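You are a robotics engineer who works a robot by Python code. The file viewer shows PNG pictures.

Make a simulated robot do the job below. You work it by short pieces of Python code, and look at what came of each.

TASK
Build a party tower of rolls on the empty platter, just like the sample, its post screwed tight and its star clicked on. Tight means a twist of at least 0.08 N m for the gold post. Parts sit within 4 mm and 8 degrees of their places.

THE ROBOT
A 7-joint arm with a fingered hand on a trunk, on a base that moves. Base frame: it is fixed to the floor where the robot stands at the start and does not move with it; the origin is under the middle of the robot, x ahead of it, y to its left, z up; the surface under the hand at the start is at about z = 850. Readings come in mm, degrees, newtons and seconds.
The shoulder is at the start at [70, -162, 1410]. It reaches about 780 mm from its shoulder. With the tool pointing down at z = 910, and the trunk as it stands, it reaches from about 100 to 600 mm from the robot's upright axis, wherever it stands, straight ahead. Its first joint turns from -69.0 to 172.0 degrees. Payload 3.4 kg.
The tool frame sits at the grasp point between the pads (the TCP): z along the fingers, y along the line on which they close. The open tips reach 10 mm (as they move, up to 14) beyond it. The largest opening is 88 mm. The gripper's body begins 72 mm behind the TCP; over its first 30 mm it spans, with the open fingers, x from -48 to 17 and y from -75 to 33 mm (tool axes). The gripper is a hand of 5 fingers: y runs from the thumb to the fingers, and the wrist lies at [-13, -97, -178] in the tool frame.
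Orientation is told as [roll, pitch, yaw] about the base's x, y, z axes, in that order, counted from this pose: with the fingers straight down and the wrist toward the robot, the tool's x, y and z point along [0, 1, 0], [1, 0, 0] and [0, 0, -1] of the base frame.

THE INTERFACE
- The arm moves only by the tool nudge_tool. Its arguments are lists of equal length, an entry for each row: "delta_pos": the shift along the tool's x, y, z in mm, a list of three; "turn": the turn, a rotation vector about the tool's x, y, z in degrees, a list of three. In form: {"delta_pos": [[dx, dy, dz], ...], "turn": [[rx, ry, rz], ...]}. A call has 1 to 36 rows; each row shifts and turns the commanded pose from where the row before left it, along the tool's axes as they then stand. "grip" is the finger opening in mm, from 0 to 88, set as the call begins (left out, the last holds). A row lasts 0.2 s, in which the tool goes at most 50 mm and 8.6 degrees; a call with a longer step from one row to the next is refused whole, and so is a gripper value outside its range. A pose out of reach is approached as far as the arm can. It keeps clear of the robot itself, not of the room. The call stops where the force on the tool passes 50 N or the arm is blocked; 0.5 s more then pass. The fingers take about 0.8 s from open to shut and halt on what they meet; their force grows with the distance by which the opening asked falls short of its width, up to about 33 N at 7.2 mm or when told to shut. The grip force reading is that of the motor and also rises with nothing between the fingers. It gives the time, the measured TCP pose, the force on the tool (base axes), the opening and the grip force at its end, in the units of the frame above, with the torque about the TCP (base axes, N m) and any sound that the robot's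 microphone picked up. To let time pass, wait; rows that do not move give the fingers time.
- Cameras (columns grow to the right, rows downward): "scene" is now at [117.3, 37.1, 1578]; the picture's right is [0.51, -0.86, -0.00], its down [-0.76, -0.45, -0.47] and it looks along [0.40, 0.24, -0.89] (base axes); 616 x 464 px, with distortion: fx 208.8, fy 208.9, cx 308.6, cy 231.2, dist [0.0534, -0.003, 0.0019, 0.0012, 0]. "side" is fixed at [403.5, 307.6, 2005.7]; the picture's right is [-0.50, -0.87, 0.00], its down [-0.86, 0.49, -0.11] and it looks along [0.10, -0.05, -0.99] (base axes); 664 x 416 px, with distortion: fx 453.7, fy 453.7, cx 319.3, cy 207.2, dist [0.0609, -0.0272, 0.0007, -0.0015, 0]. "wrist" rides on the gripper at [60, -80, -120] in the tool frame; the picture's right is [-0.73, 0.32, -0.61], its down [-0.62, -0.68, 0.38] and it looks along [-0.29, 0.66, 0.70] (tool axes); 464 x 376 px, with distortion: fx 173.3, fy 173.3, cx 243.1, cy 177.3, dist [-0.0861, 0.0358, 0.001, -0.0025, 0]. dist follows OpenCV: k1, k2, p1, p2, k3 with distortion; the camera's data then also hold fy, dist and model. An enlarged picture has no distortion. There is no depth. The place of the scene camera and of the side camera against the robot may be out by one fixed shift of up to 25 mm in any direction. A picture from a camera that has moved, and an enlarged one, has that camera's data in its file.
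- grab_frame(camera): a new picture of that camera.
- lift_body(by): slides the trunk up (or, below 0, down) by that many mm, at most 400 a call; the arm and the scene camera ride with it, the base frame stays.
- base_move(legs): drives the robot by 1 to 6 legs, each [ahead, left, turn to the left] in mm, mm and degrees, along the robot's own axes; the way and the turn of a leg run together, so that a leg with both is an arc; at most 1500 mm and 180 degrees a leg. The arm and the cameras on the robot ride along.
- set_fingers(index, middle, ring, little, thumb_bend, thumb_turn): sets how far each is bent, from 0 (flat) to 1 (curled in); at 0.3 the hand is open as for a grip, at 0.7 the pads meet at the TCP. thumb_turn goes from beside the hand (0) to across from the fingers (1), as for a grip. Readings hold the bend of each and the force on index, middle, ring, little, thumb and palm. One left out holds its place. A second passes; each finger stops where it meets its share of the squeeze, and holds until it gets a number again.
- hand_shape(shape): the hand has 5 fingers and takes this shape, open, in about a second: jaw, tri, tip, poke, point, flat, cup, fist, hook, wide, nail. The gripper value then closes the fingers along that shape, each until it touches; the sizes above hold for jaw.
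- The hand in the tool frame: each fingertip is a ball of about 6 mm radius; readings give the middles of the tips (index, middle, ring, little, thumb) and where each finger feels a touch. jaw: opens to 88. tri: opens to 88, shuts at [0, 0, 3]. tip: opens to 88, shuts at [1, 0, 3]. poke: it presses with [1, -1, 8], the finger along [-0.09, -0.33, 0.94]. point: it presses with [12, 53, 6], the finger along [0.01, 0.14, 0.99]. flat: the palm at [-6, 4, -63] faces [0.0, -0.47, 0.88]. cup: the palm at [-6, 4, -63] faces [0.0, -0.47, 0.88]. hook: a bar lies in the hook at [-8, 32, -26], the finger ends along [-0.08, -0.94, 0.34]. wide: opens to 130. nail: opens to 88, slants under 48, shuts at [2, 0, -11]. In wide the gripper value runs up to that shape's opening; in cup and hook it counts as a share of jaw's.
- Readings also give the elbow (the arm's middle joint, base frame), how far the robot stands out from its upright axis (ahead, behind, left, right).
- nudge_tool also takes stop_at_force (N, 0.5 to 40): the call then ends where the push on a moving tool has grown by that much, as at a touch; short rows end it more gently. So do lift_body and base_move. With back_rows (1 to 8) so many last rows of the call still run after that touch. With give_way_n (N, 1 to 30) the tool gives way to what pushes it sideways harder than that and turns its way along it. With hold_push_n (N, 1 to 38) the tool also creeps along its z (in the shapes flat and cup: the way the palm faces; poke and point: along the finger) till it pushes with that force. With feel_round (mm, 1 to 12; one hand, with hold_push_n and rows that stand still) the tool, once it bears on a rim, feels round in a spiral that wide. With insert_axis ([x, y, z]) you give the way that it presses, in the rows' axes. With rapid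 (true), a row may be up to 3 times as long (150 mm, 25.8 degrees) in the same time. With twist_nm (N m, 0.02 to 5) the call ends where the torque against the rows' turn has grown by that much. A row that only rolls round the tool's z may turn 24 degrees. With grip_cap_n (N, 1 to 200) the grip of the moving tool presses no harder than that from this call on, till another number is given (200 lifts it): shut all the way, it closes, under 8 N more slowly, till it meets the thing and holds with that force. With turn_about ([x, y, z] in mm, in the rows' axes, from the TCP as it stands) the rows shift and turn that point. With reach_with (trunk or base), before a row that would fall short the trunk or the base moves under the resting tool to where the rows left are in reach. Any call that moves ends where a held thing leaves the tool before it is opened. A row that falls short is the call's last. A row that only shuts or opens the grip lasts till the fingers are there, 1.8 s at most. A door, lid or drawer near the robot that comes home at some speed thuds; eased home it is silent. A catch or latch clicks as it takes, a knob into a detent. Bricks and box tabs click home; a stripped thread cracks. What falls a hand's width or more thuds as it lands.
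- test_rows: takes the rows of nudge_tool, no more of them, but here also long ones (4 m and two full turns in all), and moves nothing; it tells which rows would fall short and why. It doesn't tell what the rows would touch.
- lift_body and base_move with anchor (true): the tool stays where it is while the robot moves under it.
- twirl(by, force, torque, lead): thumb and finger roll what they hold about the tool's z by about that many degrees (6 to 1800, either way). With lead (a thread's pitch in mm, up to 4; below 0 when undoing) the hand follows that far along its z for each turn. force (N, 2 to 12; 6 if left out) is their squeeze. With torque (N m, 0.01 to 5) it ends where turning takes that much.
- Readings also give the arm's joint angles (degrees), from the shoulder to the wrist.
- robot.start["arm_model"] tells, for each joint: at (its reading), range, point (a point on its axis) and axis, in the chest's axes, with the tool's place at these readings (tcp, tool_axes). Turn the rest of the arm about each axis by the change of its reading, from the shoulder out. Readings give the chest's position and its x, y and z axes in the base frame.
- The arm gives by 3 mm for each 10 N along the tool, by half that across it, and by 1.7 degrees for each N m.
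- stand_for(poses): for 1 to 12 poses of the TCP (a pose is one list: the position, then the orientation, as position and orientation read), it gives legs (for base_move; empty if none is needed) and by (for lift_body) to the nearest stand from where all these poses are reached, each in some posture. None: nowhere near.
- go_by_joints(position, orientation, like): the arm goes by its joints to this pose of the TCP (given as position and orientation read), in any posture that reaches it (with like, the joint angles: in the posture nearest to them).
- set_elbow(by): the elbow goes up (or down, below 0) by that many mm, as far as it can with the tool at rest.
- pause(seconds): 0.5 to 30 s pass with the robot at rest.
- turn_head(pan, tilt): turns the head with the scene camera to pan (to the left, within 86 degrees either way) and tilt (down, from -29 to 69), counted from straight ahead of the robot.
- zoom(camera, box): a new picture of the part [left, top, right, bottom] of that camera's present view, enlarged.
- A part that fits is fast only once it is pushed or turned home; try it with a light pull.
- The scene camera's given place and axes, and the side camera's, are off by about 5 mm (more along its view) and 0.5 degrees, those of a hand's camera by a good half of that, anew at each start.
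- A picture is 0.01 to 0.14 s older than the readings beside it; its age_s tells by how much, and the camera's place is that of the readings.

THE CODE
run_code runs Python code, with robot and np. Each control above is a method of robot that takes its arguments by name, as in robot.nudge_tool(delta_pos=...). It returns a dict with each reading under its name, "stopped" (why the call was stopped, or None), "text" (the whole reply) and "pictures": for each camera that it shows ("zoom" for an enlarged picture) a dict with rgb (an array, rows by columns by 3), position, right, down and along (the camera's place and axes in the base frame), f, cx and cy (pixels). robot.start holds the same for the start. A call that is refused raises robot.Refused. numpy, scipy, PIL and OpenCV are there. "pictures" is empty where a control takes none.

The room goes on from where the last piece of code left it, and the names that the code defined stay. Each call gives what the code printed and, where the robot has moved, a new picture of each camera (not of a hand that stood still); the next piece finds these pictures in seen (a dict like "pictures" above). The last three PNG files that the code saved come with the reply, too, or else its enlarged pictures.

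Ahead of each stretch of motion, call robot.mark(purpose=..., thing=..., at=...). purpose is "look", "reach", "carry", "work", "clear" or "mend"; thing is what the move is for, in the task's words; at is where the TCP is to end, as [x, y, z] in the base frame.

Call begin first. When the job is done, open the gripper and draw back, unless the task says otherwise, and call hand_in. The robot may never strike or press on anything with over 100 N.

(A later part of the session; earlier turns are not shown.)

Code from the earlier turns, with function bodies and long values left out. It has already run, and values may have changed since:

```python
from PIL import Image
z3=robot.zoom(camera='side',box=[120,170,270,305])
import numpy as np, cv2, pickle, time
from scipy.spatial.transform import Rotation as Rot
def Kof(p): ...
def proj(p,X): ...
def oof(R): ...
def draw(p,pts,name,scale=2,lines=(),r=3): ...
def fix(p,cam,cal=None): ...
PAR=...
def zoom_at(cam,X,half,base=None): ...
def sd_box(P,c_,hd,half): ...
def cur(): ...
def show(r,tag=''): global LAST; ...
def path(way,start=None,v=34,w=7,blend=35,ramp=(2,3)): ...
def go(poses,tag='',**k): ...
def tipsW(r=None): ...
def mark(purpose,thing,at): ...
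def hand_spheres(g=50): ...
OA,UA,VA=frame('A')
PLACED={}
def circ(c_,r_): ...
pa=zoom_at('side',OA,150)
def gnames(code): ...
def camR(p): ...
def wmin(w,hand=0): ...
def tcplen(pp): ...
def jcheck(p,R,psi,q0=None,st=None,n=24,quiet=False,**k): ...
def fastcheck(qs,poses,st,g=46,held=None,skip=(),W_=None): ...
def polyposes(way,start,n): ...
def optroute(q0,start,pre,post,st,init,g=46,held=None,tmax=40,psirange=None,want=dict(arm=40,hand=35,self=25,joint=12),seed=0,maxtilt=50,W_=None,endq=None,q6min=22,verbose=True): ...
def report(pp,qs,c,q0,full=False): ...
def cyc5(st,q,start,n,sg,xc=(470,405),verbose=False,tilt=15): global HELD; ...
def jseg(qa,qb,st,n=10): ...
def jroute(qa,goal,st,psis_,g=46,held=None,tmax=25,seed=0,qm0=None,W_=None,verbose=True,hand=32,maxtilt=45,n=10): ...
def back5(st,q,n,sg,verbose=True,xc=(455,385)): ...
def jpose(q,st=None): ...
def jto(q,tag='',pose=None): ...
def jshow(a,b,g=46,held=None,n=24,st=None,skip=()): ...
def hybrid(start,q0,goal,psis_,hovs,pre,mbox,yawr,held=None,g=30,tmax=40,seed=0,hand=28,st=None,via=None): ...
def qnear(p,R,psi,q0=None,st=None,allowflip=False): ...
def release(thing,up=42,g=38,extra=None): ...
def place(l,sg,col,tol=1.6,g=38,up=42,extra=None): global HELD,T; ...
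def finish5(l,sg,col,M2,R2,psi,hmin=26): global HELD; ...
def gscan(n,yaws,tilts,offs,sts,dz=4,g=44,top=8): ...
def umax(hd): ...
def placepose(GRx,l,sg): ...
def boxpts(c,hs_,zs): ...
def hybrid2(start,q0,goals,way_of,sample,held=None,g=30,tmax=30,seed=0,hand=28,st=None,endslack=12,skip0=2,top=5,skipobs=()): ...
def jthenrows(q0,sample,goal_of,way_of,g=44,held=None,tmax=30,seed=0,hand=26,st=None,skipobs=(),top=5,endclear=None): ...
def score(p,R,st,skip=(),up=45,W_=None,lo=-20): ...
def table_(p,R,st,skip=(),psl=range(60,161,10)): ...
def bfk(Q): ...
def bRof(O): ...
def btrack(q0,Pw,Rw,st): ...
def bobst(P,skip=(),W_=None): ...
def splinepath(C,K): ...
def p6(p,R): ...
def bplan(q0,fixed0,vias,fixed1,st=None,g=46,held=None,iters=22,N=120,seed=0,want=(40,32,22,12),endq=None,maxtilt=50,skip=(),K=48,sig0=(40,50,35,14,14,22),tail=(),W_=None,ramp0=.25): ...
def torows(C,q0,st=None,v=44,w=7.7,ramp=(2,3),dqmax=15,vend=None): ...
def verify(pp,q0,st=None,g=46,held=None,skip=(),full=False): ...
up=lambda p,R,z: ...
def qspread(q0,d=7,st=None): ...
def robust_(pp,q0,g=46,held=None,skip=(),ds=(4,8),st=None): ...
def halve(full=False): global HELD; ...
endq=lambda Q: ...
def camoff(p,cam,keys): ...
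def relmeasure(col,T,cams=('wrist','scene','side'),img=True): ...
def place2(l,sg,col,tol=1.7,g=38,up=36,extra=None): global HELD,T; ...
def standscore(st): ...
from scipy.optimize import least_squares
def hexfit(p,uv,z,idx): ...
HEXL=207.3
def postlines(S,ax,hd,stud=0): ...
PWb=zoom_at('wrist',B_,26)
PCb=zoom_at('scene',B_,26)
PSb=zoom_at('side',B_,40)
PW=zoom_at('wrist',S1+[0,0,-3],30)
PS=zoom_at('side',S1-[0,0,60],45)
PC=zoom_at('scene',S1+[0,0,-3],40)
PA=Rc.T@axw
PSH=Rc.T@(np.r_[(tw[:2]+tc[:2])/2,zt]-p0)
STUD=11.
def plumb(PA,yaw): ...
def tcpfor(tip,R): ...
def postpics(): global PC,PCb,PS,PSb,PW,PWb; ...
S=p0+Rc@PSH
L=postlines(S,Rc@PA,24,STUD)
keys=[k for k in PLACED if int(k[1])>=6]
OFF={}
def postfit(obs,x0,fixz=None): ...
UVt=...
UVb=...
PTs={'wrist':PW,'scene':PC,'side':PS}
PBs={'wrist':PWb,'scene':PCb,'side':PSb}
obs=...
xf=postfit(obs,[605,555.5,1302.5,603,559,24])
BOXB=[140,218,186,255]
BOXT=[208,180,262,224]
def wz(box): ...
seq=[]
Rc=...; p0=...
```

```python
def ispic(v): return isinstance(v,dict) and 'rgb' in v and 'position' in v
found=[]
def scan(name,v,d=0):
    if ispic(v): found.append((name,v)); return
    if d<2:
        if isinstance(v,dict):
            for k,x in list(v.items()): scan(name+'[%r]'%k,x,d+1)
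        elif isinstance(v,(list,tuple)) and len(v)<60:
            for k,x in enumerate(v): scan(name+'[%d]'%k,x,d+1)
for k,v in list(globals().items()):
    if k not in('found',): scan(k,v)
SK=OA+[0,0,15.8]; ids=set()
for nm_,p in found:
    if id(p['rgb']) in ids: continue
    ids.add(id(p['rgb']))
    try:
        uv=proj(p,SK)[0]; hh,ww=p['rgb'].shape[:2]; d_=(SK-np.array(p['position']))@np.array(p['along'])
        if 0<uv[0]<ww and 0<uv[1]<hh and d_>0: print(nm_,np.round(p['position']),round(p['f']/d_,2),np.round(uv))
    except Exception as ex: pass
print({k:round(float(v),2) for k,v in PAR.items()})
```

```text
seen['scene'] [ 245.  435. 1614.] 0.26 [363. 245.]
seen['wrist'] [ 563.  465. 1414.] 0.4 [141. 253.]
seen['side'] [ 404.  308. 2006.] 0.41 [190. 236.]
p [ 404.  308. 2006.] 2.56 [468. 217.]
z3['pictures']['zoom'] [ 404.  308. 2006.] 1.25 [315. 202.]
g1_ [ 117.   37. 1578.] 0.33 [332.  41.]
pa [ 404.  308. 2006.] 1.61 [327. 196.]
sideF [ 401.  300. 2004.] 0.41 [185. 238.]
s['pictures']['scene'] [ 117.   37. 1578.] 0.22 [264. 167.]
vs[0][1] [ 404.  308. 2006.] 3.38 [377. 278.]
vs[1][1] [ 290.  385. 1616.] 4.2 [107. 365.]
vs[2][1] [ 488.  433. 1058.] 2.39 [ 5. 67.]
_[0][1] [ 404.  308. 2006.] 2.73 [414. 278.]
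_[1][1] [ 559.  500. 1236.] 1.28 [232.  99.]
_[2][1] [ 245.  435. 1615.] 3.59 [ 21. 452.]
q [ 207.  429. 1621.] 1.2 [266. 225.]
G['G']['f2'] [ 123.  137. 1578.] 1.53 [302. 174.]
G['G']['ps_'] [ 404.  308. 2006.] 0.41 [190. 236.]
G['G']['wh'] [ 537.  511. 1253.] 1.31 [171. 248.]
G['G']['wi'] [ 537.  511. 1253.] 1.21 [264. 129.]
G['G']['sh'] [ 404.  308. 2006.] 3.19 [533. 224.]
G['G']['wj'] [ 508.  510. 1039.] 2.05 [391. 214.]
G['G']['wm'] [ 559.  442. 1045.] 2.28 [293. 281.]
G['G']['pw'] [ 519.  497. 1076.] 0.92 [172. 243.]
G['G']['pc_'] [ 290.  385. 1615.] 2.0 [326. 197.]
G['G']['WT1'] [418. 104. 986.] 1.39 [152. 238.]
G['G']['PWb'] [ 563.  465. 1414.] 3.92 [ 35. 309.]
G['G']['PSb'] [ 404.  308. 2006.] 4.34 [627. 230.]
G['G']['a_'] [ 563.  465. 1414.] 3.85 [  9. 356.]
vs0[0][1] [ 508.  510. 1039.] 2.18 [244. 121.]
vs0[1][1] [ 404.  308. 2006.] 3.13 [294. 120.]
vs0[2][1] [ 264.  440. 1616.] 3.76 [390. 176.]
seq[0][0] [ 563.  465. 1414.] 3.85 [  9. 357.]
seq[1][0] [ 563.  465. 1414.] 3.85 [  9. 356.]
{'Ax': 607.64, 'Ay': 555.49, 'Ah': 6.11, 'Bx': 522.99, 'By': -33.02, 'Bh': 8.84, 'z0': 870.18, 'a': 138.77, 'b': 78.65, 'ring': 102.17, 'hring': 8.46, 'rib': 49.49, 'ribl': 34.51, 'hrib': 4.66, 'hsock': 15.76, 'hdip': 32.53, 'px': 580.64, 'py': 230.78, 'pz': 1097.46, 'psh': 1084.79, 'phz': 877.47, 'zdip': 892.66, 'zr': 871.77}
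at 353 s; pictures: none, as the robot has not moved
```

```python
import cv2
def warp_to(src,dst,scale=1):
    Hh,Ww=dst['rgb'].shape[:2]; Kd=Kof(dst); Ks=Kof(src); Hm=Ks@camR(src)@camR(dst).T@np.linalg.inv(Kd)
    return cv2.warpPerspective(src['rgb'],Hm,(Ww,Hh),flags=cv2.INTER_AREA|cv2.WARP_INVERSE_MAP)
now_=zoom_at('side',OA,150); W_=warp_to(now_,pa)
A_=pa['rgb'].astype(float).mean(2); B_=W_.astype(float).mean(2)
cmp_=np.stack([A_,B_,B_],2).astype('uint8')
Image.fromarray(np.hstack([pa['rgb'],cmp_])).resize((1992,622),Image.LANCZOS).save('a.png')
fp=fix(pa,'side')
for su,sv in((1,-1),(-1,-1),(-1,1)):
    X=OA+su*78.65*UA+sv*138.77*VA; u_,v_=np.round(proj(fp,X)[0]).astype(int)
    a_=A_[v_-16:v_+16,u_-16:u_+16].astype('float32'); b_=B_[v_-16:v_+16,u_-16:u_+16].astype('float32')
    M=np.eye(2,3,dtype='float32')
    try: cc,M=cv2.findTransformECC(a_,b_,M,cv2.MOTION_TRANSLATION); print(su,sv,round(cc,3),M[:,2]/1.61)
    except Exception as ex: print('fail')
print('socket by pa',proj(fp,SK))
Image.fromarray(pa['rgb'][196-25:196+25,327-25:327+25]).resize((600,600),Image.BICUBIC).save('b.png')
```

```text
fail
-1 -1 0.997 [-0.01 -0.11]
fail
socket by pa [[323.77 201.97]]
at 353 s; pictures: a.png, b.png
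```

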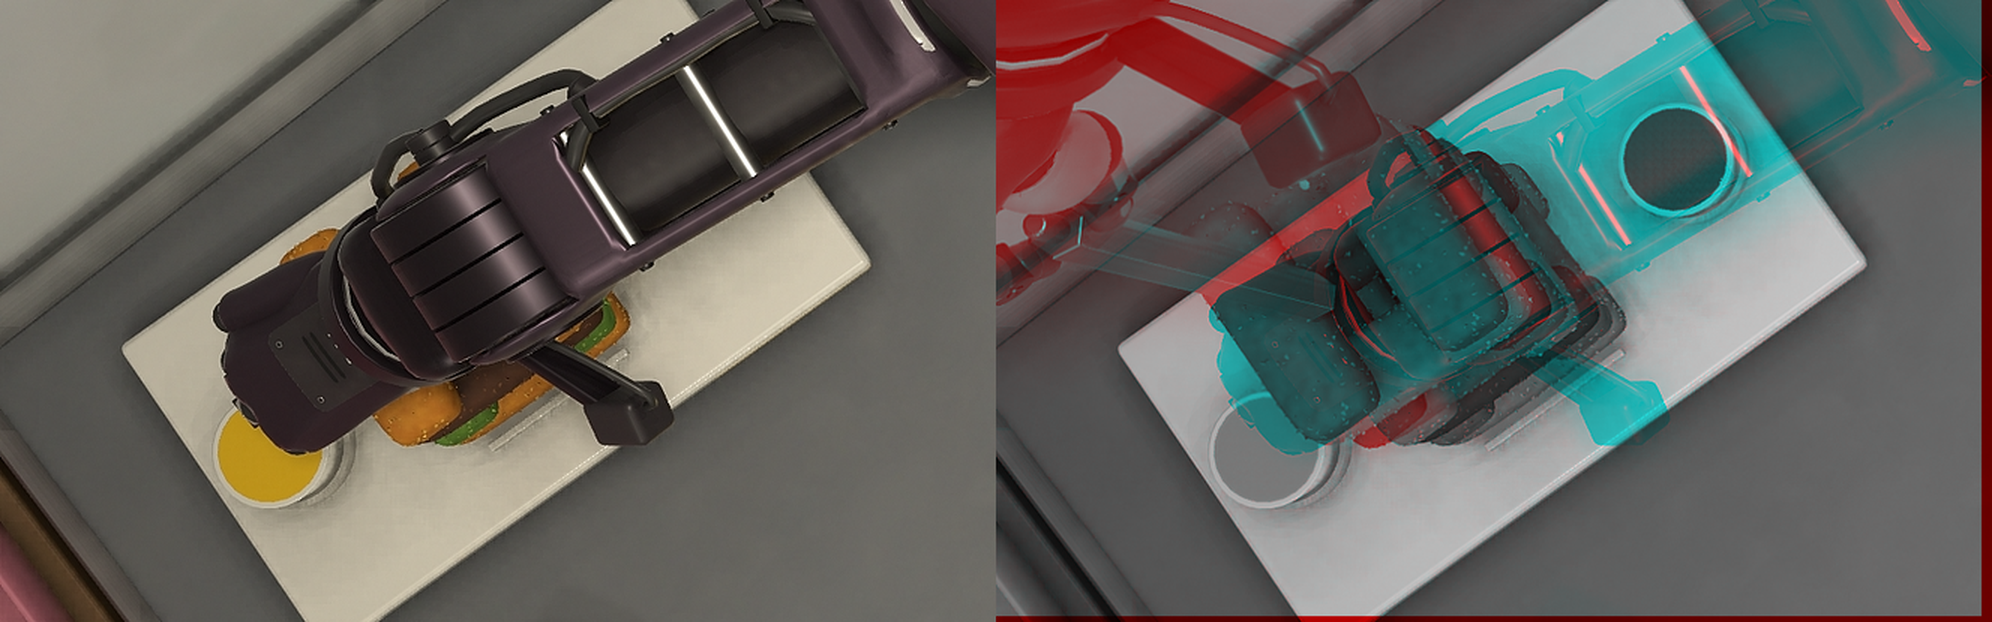

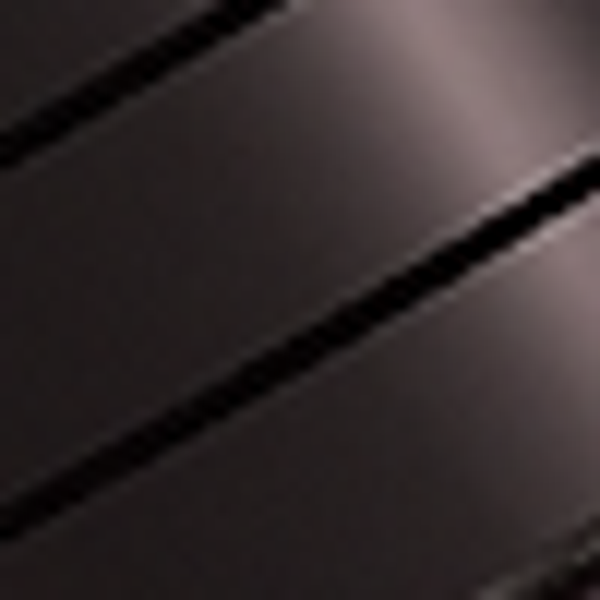

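```python
pz=z3['pictures']['zoom']; W_=warp_to(now_,pz)
A_=pz['rgb'].astype(float).mean(2); B_=W_.astype(float).mean(2)
fp=fix(pz,'side'); draw(fp,[SK],'t.png',4,[circ(SK,10),circ(SK,3)],r=2); u_,v_=np.round(proj(fp,SK)[0]*4).astype(int)
im1=np.array(Image.open('t.png'))[v_-208:v_+208,u_-208:u_+208]
Image.fromarray(np.hstack([np.stack([A_,B_,B_],2).astype('uint8')[:415],im1[:415]])).save('a.png')
def platterlines():
    c=np.array([OA+su*78.65*UA+sv*138.77*VA for su,sv in((1,1),(1,-1),(-1,-1),(-1,1),(1,1))]); return [np.linspace(c[i],c[i+1],10) for i in range(4)]+[circ(OA+s_*102.17*VA+[0,0,32.53],r_) for s_ in(1,-1) for r_ in(23.5,)]
pc_=zoom_at('scene',OA+[0,0,30],150); draw(fix(pc_,'scene'),[],'b.png',1.6,platterlines())
draw(fix(now_,'side'),[],'c.png',1.6,platterlines())
```

```text
at 353 s; pictures: a.png, b.png, c.png
```

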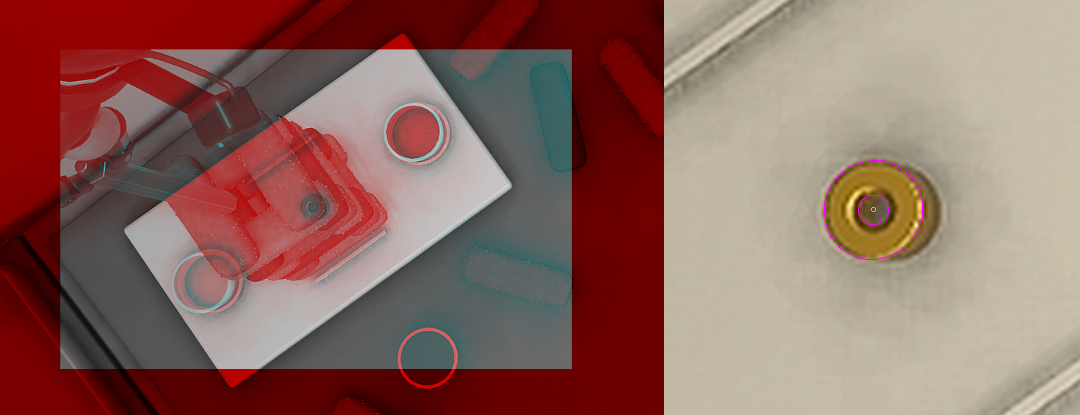

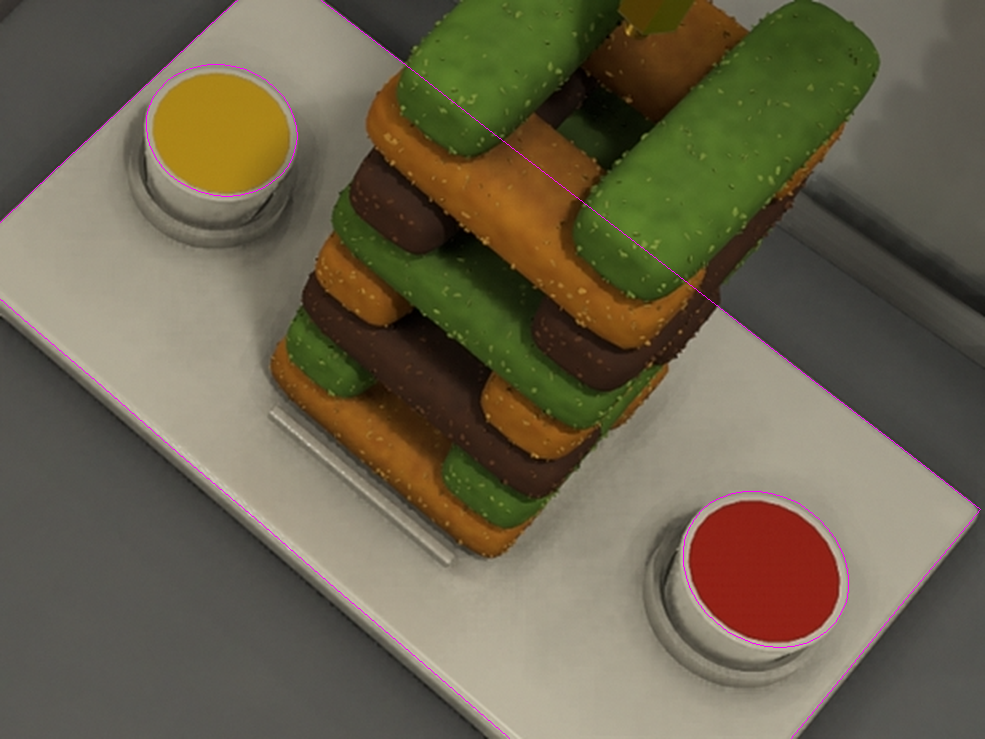

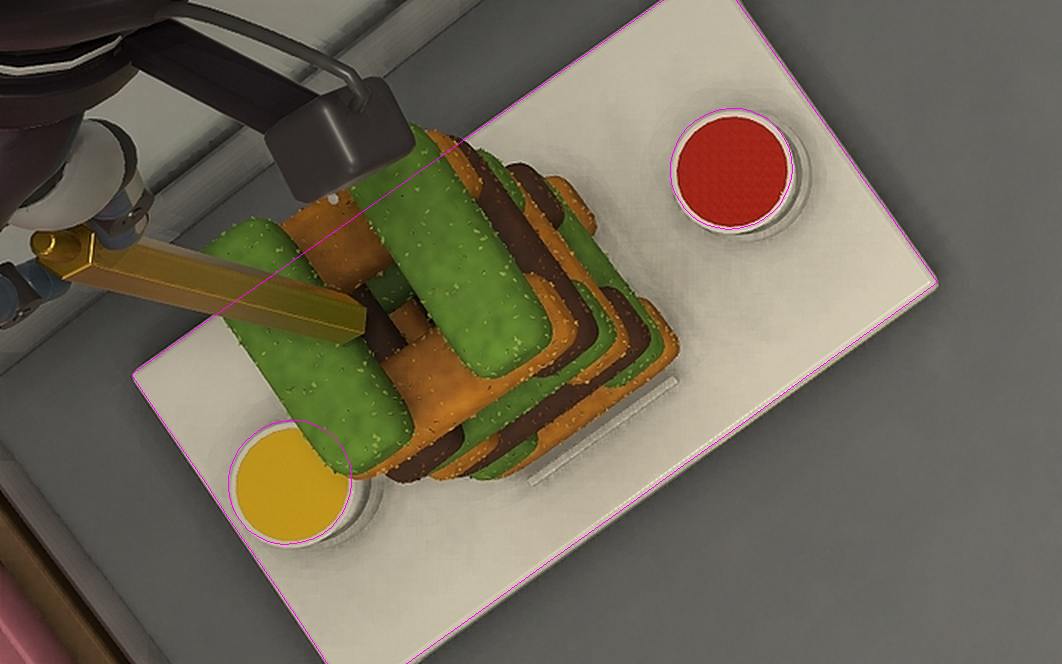

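```python
from scipy.ndimage import map_coordinates, gaussian_filter1d
def rollhide(P,C):
    d=C-P; d/=np.linalg.norm(d,axis=1,keepdims=True); t=np.arange(2,260,2.5); X=P[:,None]+d[:,None]*t[None,:,None]; hid=np.zeros(len(P),bool); low=P[:,2]<1075
    if low.any():
        for k,x in PLACED.items():
            hid[low]|=((sd_box(X[low],x[:3],x[3],np.array([38,8.7,5.6]))-7)<2.0).any(1)
    return hid
def handhide(P,C):
    p0,Rc=cur(); S=hand_spheres(12); S=np.delete(S,[20,21,22,23],0); Wc=S[:,:3]@Rc.T+p0; d=C-P; Ln=np.linalg.norm(d,axis=1); d/=Ln[:,None]
    keep=np.linalg.norm(Wc-C,axis=1)>S[:,3]+22; Wc=Wc[keep]; rr=S[keep,3]
    t=((Wc[None]-P[:,None])*d[:,None]).sum(2); q=np.linalg.norm(P[:,None]+d[:,None]*t[...,None]-Wc[None],axis=2)
    return ((q<rr[None]*.92)&(t>1)&(t<Ln[:,None])).any(1)
def pcorners(x):
    ax=np.r_[x[0]-x[3],x[1]-x[4],HEXL]; L=postlines(x[:3],ax,x[5]); return L[0][:6],L[1][:6]
def psegs(x,C):
    """segments as (kind,k,ts)"""
    T_,B_=pcorners(x); ct=T_.mean(0); out=[]
    vis=[((T_[k]+T_[(k+1)%6])/2-ct)@(C-(T_[k]+T_[(k+1)%6])/2)/np.linalg.norm(C[:2]-ct[:2])/7 for k in range(6)]
    for k in range(6):
        a,b=vis[k-1],vis[k]
        if max(a,b)<=0: continue
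        if min(a,b)>0 and min(a,b)<.22: continue
        for t0 in np.arange(3,HEXL-8,17): out.append(('l',k,np.linspace(t0,min(t0+17,HEXL-2),14)/HEXL))
    for k in range(6):
        out.append(('t',k,np.linspace(.2,.8,6)))
        if vis[k]>.2: out.append(('b',k,np.linspace(.15,.85,7)))
    return out
def segpts(x,sg):
    T_,B_=pcorners(x); kind,k,ts=sg; ts=ts[:,None]
    if kind=='l': return T_[k]+(B_[k]-T_[k])*ts
    if kind=='t': c=T_.mean(0); A=c+(T_-c)*.985
    else: A=B_
    return A[k]+(A[(k+1)%6]-A[k])*ts
def postviews(x,cams):
    V=[]; T_,B_=pcorners(x); ct,cb=T_.mean(0),B_.mean(0); zlo=max(cb[2],1000); cl=ct+(cb-ct)*(ct[2]-zlo)/(ct[2]-cb[2])
    for cam in cams:
        base=robot.grab_frame(camera=cam)['pictures'][cam]; pf=fix(base,cam); n=2 if ct[2]-zlo>130 else 1
        for i in range(n):
            a,b=ct+(cl-ct)*i/n,ct+(cl-ct)*(i+1)/n; pts=np.vstack([c+np.array([[16,0,0],[-16,0,0],[0,16,0],[0,-16,0],[0,0,14],[0,0,-14]]) for c in(a,b)]); uv=proj(pf,pts)
            p=robot.zoom(camera=cam,box=[int(uv[:,0].min()),int(uv[:,1].min()),int(uv[:,0].max())+1,int(uv[:,1].max())+1])['pictures']['zoom']; V.append((cam,fix(p,cam),(min(a[2],b[2])-(8 if i==n-1 else 0),max(a[2],b[2])+(8 if i==0 else 0))))
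    return V
def edgefit(x0,V,off,wins=(2.5,1.6,1.,.7),pri=(3,3,1.5,6,6,8),woff=1.2,img=True):
    x=np.r_[x0,0,0,0,0,0,0.]; xp=x.copy(); sig=np.r_[pri,[woff]*3,[.25]*3]
    def shift(x,cam,P):
        o=off[cam]+(x[6:9] if cam=='wrist' else x[9:12] if cam=='scene' else 0); return P+o
    for win in wins:
        M=[]
        for iv,(cam,p,(z0,z1)) in enumerate(V):
            C=np.array(p['position']); im=p['rgb'].astype(float)**.7; hh,ww=im.shape[:2]
            for sg in psegs(x,C):
                P=segpts(x,sg)
                if not z0<=P[:,2].mean()<z1: continue
                ok=~(rollhide(P,C)|handhide(P,C)); uv=proj(p,shift(x,cam,P)); ok&=(uv[:,0]>8)&(uv[:,0]<ww-8)&(uv[:,1]>8)&(uv[:,1]<hh-8)
                if ok.sum()<(7 if sg[0]=='l' else 5): continue
                sg=(sg[0],sg[1],sg[2][ok]); uv=uv[ok]; t=uv[-1]-uv[0]; t/=np.linalg.norm(t); n=np.array([-t[1],t[0]]); c=P[ok].mean(0)
                e3=P[-1]-P[0]; n3=np.cross(e3,c-C); n3/=np.linalg.norm(n3); sc=abs((proj(p,c+n3)[0]-proj(p,c)[0])@n)
                ds=np.arange(-win-.8,win+.81,.08); uu=np.linspace(uv[0],uv[-1],40); G_=uu[:,None]+n*ds[None,:,None]*sc
                pr=np.stack([np.median(map_coordinates(im[...,ch],[G_[...,1],G_[...,0]],order=1,mode='nearest'),0) for ch in range(3)],1)
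                g=np.linalg.norm(gaussian_filter1d(pr,2.5,axis=0,order=1),axis=1)/.08; gw=g*np.exp(-.5*(ds/win/.8)**2); j=int(gw[8:-8].argmax())+8
                while 2<j<len(ds)-3 and max(g[j-1],g[j+1])>g[j]: j+=1 if g[j+1]>g[j-1] else -1
                if g[j]<1.0 or abs(ds[j])>win: continue
                M.append((iv,sg,n,uv.mean(0)@n+ds[j]*sc,sc,min(g[j]/4,1)*(1 if sg[0]=='l' else .7)))
        def fun(x,det=False):
            r=np.array([(proj(V[iv][1],shift(x,V[iv][0],segpts(x,sg))).mean(0)@n-m)/sc for iv,sg,n,m,sc,w in M])
            if det: return r
            w=np.array([m[-1] for m in M]); s_=win/4; rr=r/s_; return np.r_[w*np.sign(rr)*np.sqrt(np.log1p(rr*rr))*s_/.25,(x-xp)/sig]
        s_=least_squares(fun,x,x_scale=sig); x=s_.x
    r=fun(x,True); cov=np.linalg.inv(s_.jac.T@s_.jac); 
    for cam in sorted(set(v[0] for v in V)):
        i_=[i for i,m in enumerate(M) if V[m[0]][0]==cam]; print('   ',cam,len(i_),'segs, median',round(float(np.median(np.abs(r[i_]))),2) if i_ else '-',end=';')
    ax=np.r_[x[0]-x[3],x[1]-x[4],HEXL]; ax/=np.linalg.norm(ax); tip=x[:3]-ax*(HEXL+STUD); uv_=np.c_[UA,VA][:2]
    print('\n   top uv',np.round((x[:2]-OA[:2])@uv_,2),'z',round(x[2],2),'tip uv',np.round((tip[:2]-OA[:2])@uv_,2),'z',round(tip[2],1),'hd',round(x[5],1),'sd',np.round(np.sqrt(np.diag(cov))[:5],2),'woff',np.round(x[6:12],1))
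    if img:
        ims=[]
        for cam,p,_z in V:
            L=postlines(x[:3],ax,x[5]); q_=dict(p); q_['rgb']=np.clip(p['rgb']*1.3,0,255).astype('uint8'); draw(q_,[],'t.png',1.3,[shift(x,cam,l_) for l_ in L[:8]]); ims.append(Image.open('t.png').convert('RGB').crop((0,0,860,600)))
        cv=Image.new('RGB',(860*min(2,len(ims)),600*((len(ims)+1)//2)))
        for i,im in enumerate(ims): cv.paste(im,(860*(i%2),600*(i//2)))
        cv.save('a.png')
    return x[:6],ax,tip
x0=np.r_[604.5,553,1303.3,600.6,558,26.5]; V=postviews(x0,('side','scene','wrist'))
OF={c:OFF[c][0] for c in OFF}; OF['side']=np.zeros(3); OF['scene']=np.zeros(3)
XP,AXP,TIP=edgefit(x0,V,OF)
_=edgefit(x0,V[:4],OF,img=False)
```

```text
scene 42 segs, median 0.12;    side 54 segs, median 0.09;    wrist 53 segs, median 0.06;
   top uv [-2.84 -1.84] z 1302.7 tip uv [-8.41  3.25] z 1084.5 hd 27.3 sd [0.26 0.28 0.55 0.27 0.29] woff [-0.1  1.   0.2  0.1 -0.2 -0. ]
    scene 42 segs, median 0.1;    side 54 segs, median 0.08;
   top uv [-2.94 -1.88] z 1302.7 tip uv [-8.42  3.21] z 1084.5 hd 27.5 sd [0.3  0.3  0.59 0.34 0.33] woff [-0.   0.   0.   0.1 -0.1 -0. ]
at 353 s; pictures: t.png, a.png
```

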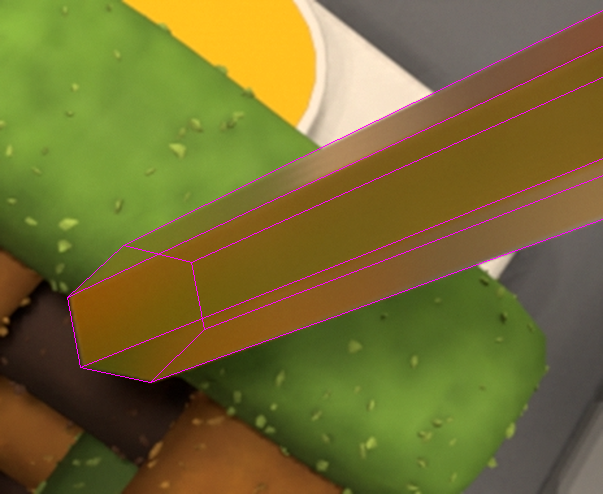

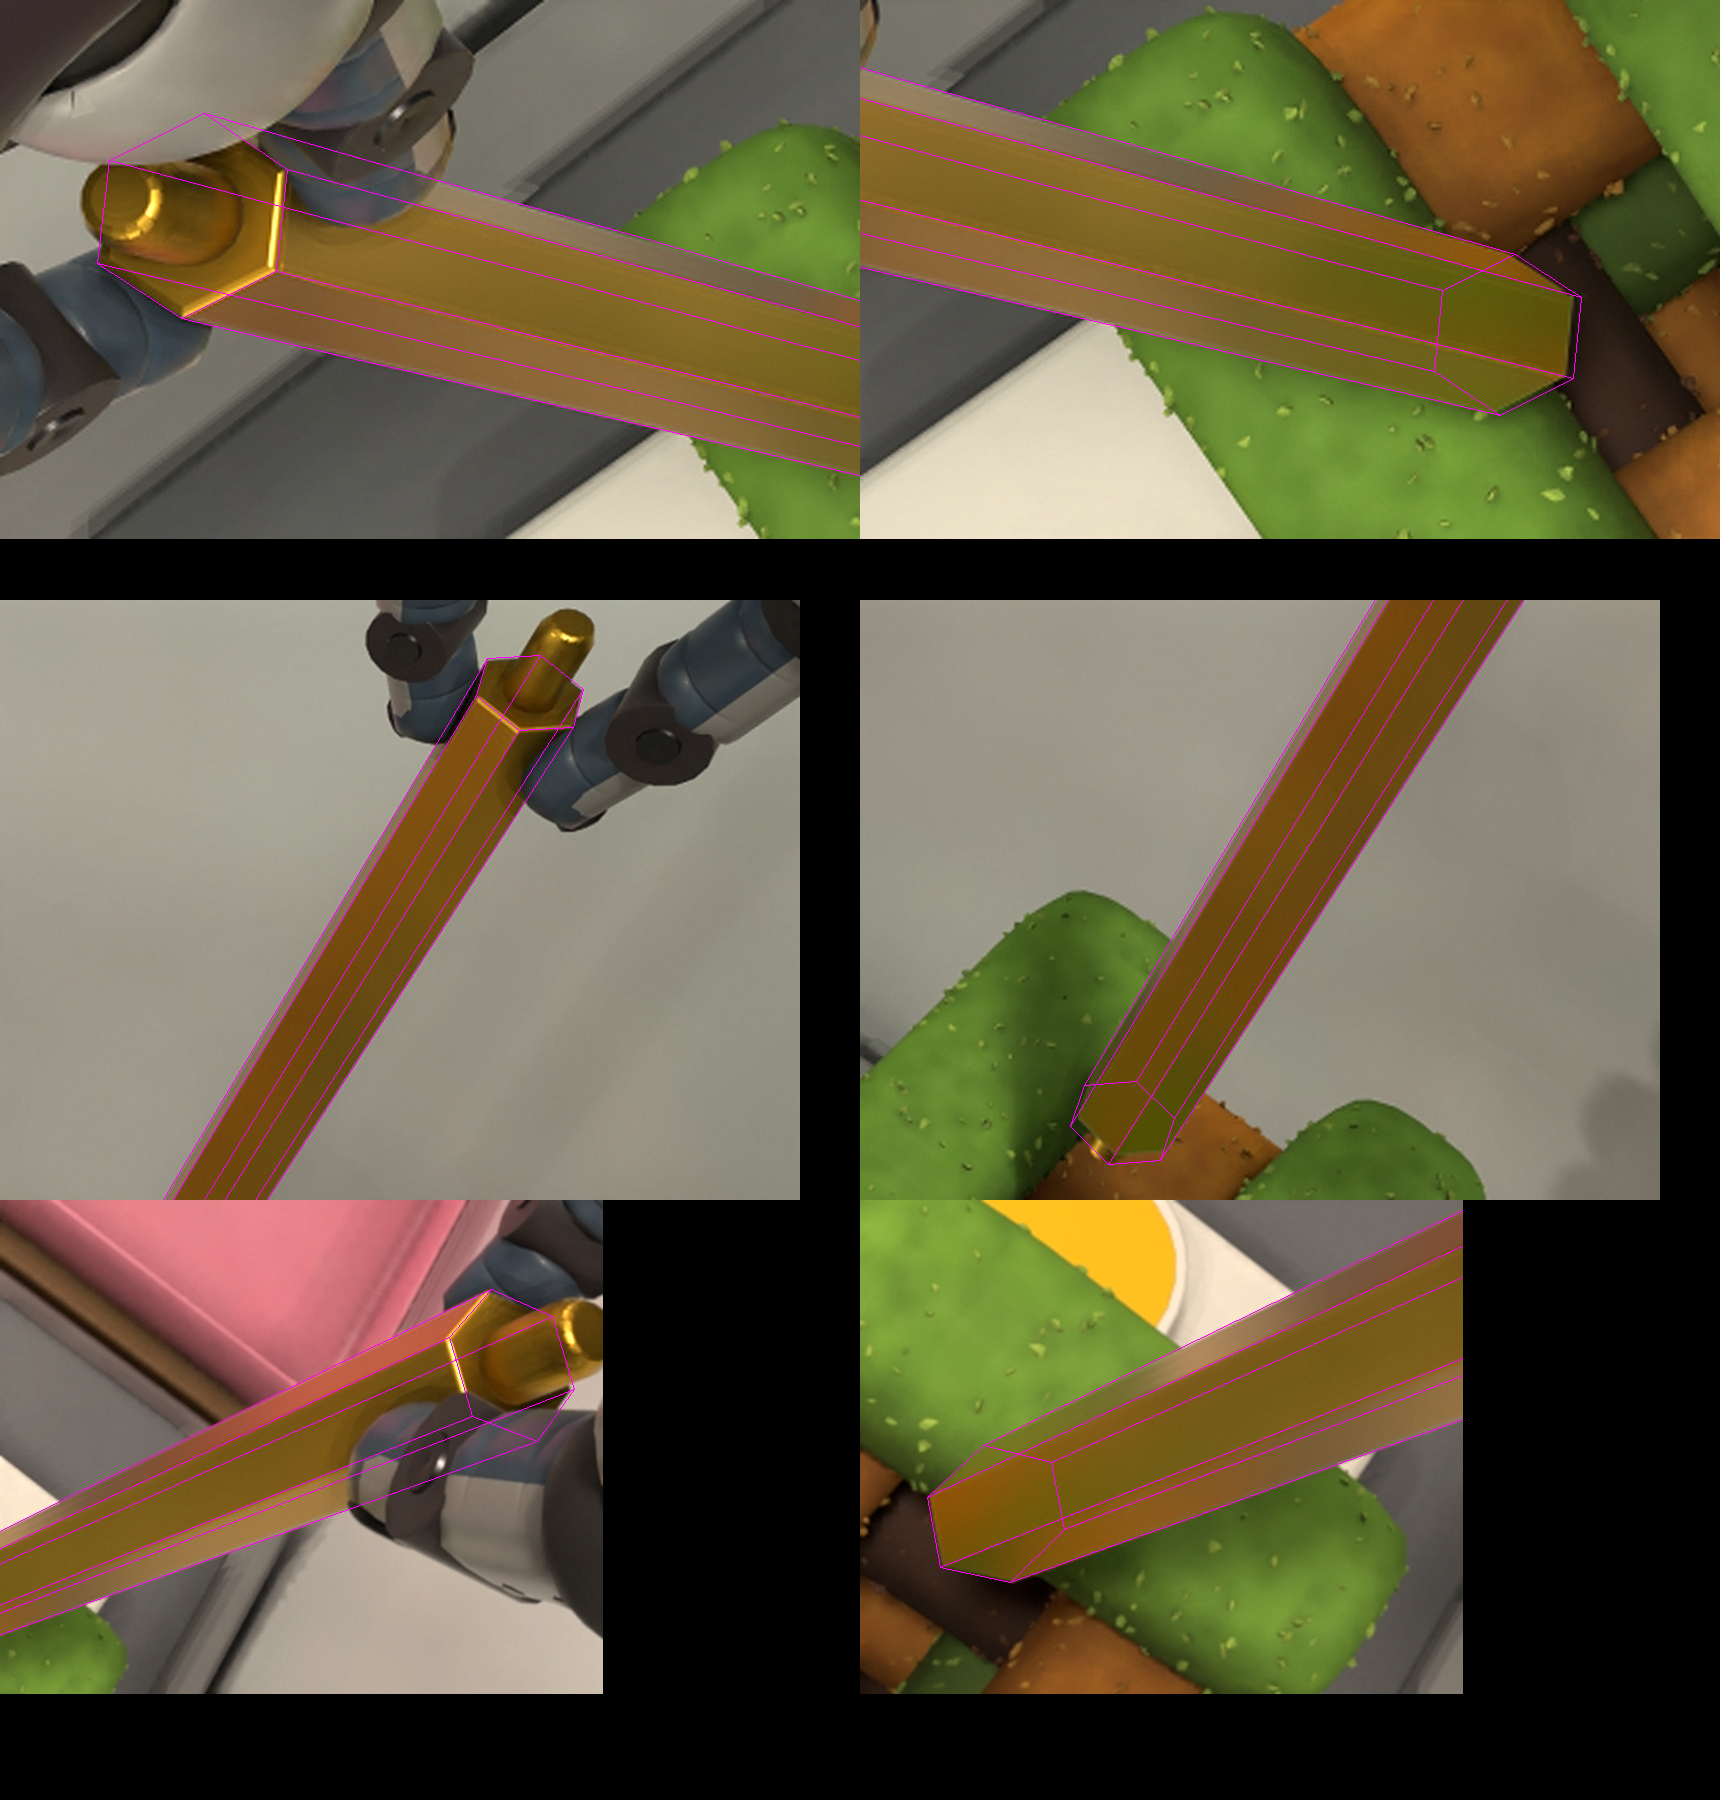

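```python
def aimpose(XP,AXP,dz,tipuv=(0,0),topuv=(0,0),gain=1.):
    p0,Rc=cur(); Sg=np.r_[OA[:2]+topuv[0]*UA[:2]+topuv[1]*VA[:2],XP[2]+dz]; ag=np.r_[(topuv[0]-tipuv[0])*UA[:2]+(topuv[1]-tipuv[1])*VA[:2],HEXL+STUD]; ag/=np.linalg.norm(ag)
    v_=np.cross(AXP,ag)*gain; D=Rot.from_rotvec(v_).as_matrix(); return Sg-D@(XP[:3]-p0),D@Rc
def postmeasure(img=True,pred=None,cams=('side','scene','wrist')):
    global XP,AXP,TIP,PINH,V,OF
    p0,Rc=cur(); S=p0+Rc@PINH[0]; B=S-Rc@PINH[1]*HEXL; x0=np.r_[S,B[:2],XP[5]] if pred is None else pred
    keys=[k for k in PLACED if int(k[1])>=6]; p=zoom_at('wrist',np.r_[OA[:2],1045],80); ow,e_=camoff(p,'wrist',keys)
    p=zoom_at('scene',np.r_[OA[:2],1045],80); oc,e2=camoff(p,'scene',keys); print('   cam offsets wrist',ow,e_,'scene',oc,e2)
    OF=dict(wrist=ow,side=np.zeros(3),scene=oc-OFF['scene'][0]); V=postviews(x0,cams)
    XP,AXP,TIP=edgefit(x0,V,OF,wins=(3.5,2.5,1.6,1.,.7),img=img); PINH=(Rc.T@(XP[:3]-p0),Rc.T@AXP); print('   in hand: shoulder',PINH[0],'tip',PINH[0]-PINH[1]*(HEXL+STUD))
p0,Rc=cur(); PINH=(Rc.T@(XP[:3]-p0),Rc.T@AXP); print('in hand tip',PINH[0]-PINH[1]*(HEXL+STUD))
pt,Rt=aimpose(XP,AXP,-9); print(pt,oof(Rt))
mark('carry','gold post',np.r_[OA[:2],1098])
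pp=path([(pt,Rt)],v=2.2,w=.45,ramp=(1,2)); print(len(pp))
r=go(pp,'aim'); postmeasure()
```

```text
in hand tip [  8.93  -2.07 212.32]
[ 609.39  557.31 1287.91] [ -1.86  -0.16 100.42]
6
aim t 355.0 p [609.1, 556.9, 1288.3] o [-2.0, 0.3, 100.4] F [0.3, -0.1, -0.6] gap 8.0 gf 11.7 ff [11.5, 0.0, 0.0, 0.1, 11.4, 0.0] | q [81.6, 28.7, -73.8, 94.2, 92.1, -66.8, -17.7] psi 79.0 stand [ 148.2  358.    20.5 1447.4]  
   extra {'touch': [[4.1, 5.6, 2.9], None, None, None, [2.7, -7.5, 3.0]], "joints allow a turn about the tool's z of": [160.0, -50.0]}
   cam offsets wrist [ 2.1   0.7  -0.98] 0.31 scene [-0.27 -0.13  0.35] 0.38
    scene 55 segs, median 0.11;    side 42 segs, median 0.1;    wrist 54 segs, median 0.06;
   top uv [0.68 0.42] z 1293.25 tip uv [-0.82 -5.18] z 1075.0 hd 34.8 sd [0.26 0.31 0.55 0.26 0.3 ] woff [-0.5  1.  -0.2  0.1 -0.1 -0. ]
   in hand: shoulder [ 0.8  -0.79 -4.98] tip [ 10.34  -5.11 213.07]
at 355 s; pictures: scene, wrist, side, t.png, a.png
```

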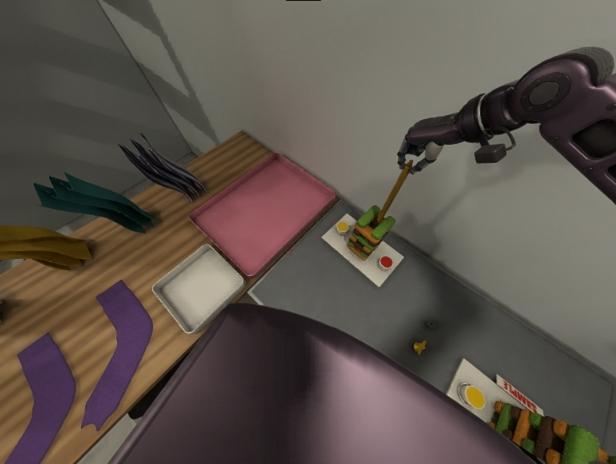

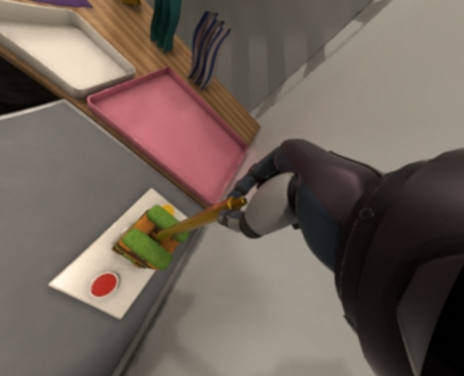

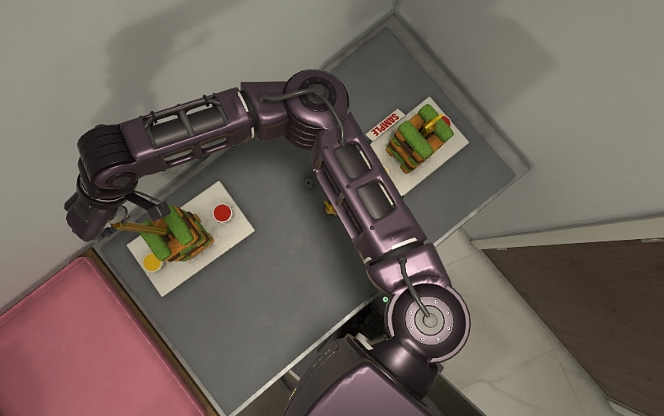

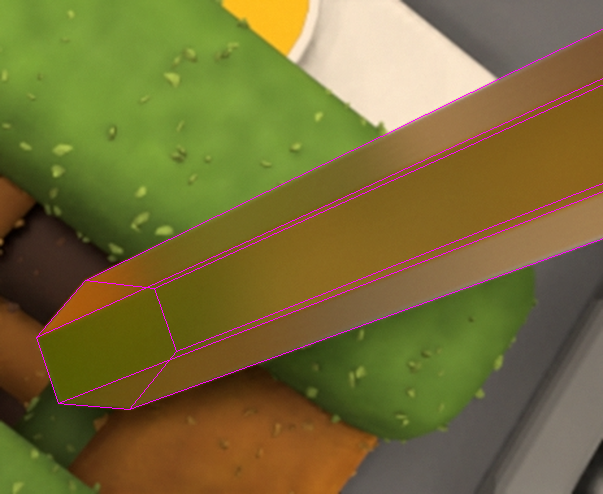

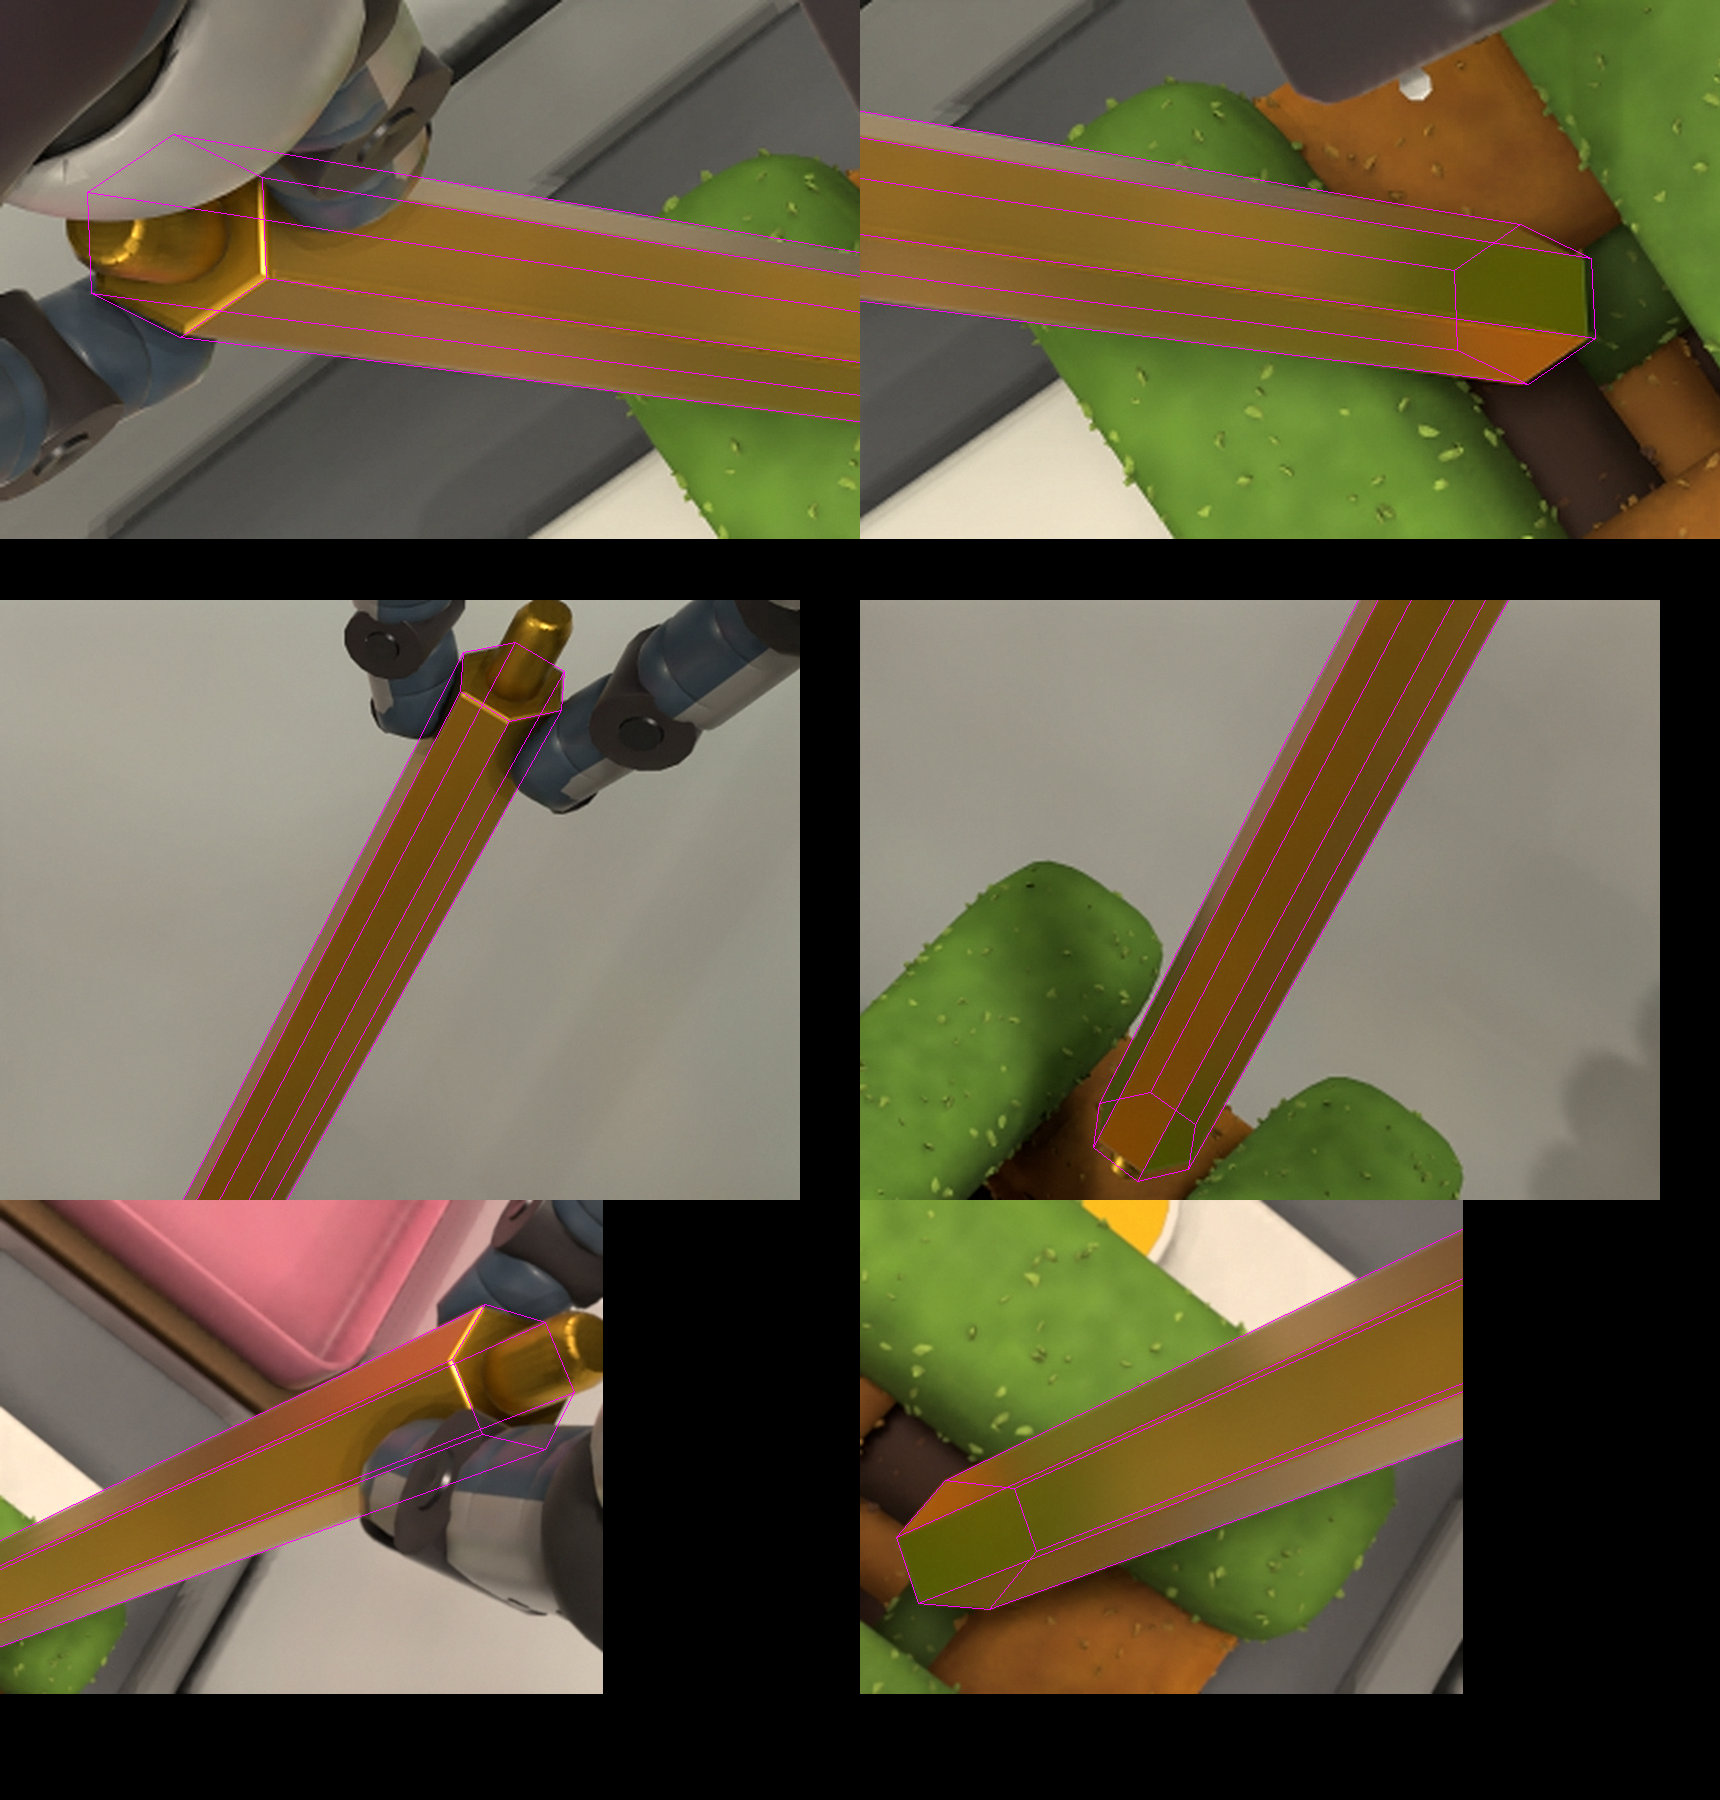

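```python
for i in range(3):
    r=robot.pause(seconds=0.6); LAST=r; print(r['clock'],r['orientation'],r['finger forces'],r['touch'][0],r['touch'][4],r['fingertips'][0],r['fingertips'][4]); postmeasure(img=False)
Image.fromarray(wz(BOXT)['rgb']).save('a.png'); Image.fromarray(zoom_at('scene',XP[:3],35)['rgb']).save('b.png'); Image.fromarray(wz(BOXB)['rgb']).save('c.png')
```

```text
355.6 [-1.9, 0.2, 100.4] [11.2, 0.0, 0.1, 0.1, 11.2, 0.0] [4.1, 5.5, 2.7] [3.0, -7.8, 2.7] [4.3, 9.3, 3.5] [3.6, -11.4, 2.7]
   cam offsets wrist [ 2.13  0.67 -1.84] 0.32 scene [-0.24 -0.2   0.42] 0.37
    scene 42 segs, median 0.09;    side 44 segs, median 0.11;    wrist 53 segs, median 0.06;
   top uv [0.37 0.33] z 1293.05 tip uv [ 0.51 -3.94] z 1074.8 hd 29.8 sd [0.24 0.28 0.54 0.24 0.29] woff [-0.9  1.   0.4  0.  -0.1 -0. ]
   in hand: shoulder [ 1.21 -0.73 -4.89] tip [  8.63  -4.23 213.25]
356.2 [-1.9, 0.2, 100.4] [11.3, 0.1, 0.0, 0.0, 11.3, 0.0] [3.9, 5.7, 3.2] [3.8, -8.1, 3.0] [4.3, 9.3, 3.5] [5.8, -12.2, 2.9]
   cam offsets wrist [ 2.12  0.73 -1.73] 0.33 scene [-0.23 -0.24  0.37] 0.38
    scene 42 segs, median 0.1;    side 49 segs, median 0.09;    wrist 55 segs, median 0.07;
   top uv [-0.03  0.28] z 1293.18 tip uv [-4.29 -3.45] z 1074.9 hd 25.9 sd [0.23 0.26 0.54 0.24 0.28] woff [-0.8  0.9  0.4  0.1 -0.1 -0. ]
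   in hand: shoulder [ 1.63 -0.84 -5.03] tip [ 13.39  -3.48 212.94]
356.8 [-1.9, 0.2, 100.4] [11.3, 0.0, 0.1, 0.0, 11.4, 0.0] [4.5, 5.8, 2.4] [2.9, -8.4, 2.7] [4.3, 9.3, 3.5] [3.5, -12.0, 3.1]
   cam offsets wrist [ 2.14  0.67 -1.93] 0.3 scene [-0.28 -0.22  0.48] 0.37
    scene 43 segs, median 0.1;    side 47 segs, median 0.11;    wrist 53 segs, median 0.05;
   top uv [0.05 0.19] z 1293.51 tip uv [-2.43 -3.73] z 1075.3 hd 27.1 sd [0.23 0.27 0.54 0.23 0.27] woff [-0.9  0.7  0.5  0.1 -0.2 -0.1]
   in hand: shoulder [ 1.52 -0.84 -5.36] tip [ 11.52  -3.81 212.69]
at 357 s; pictures: scene, wrist, side, a.png, b.png, c.png
```

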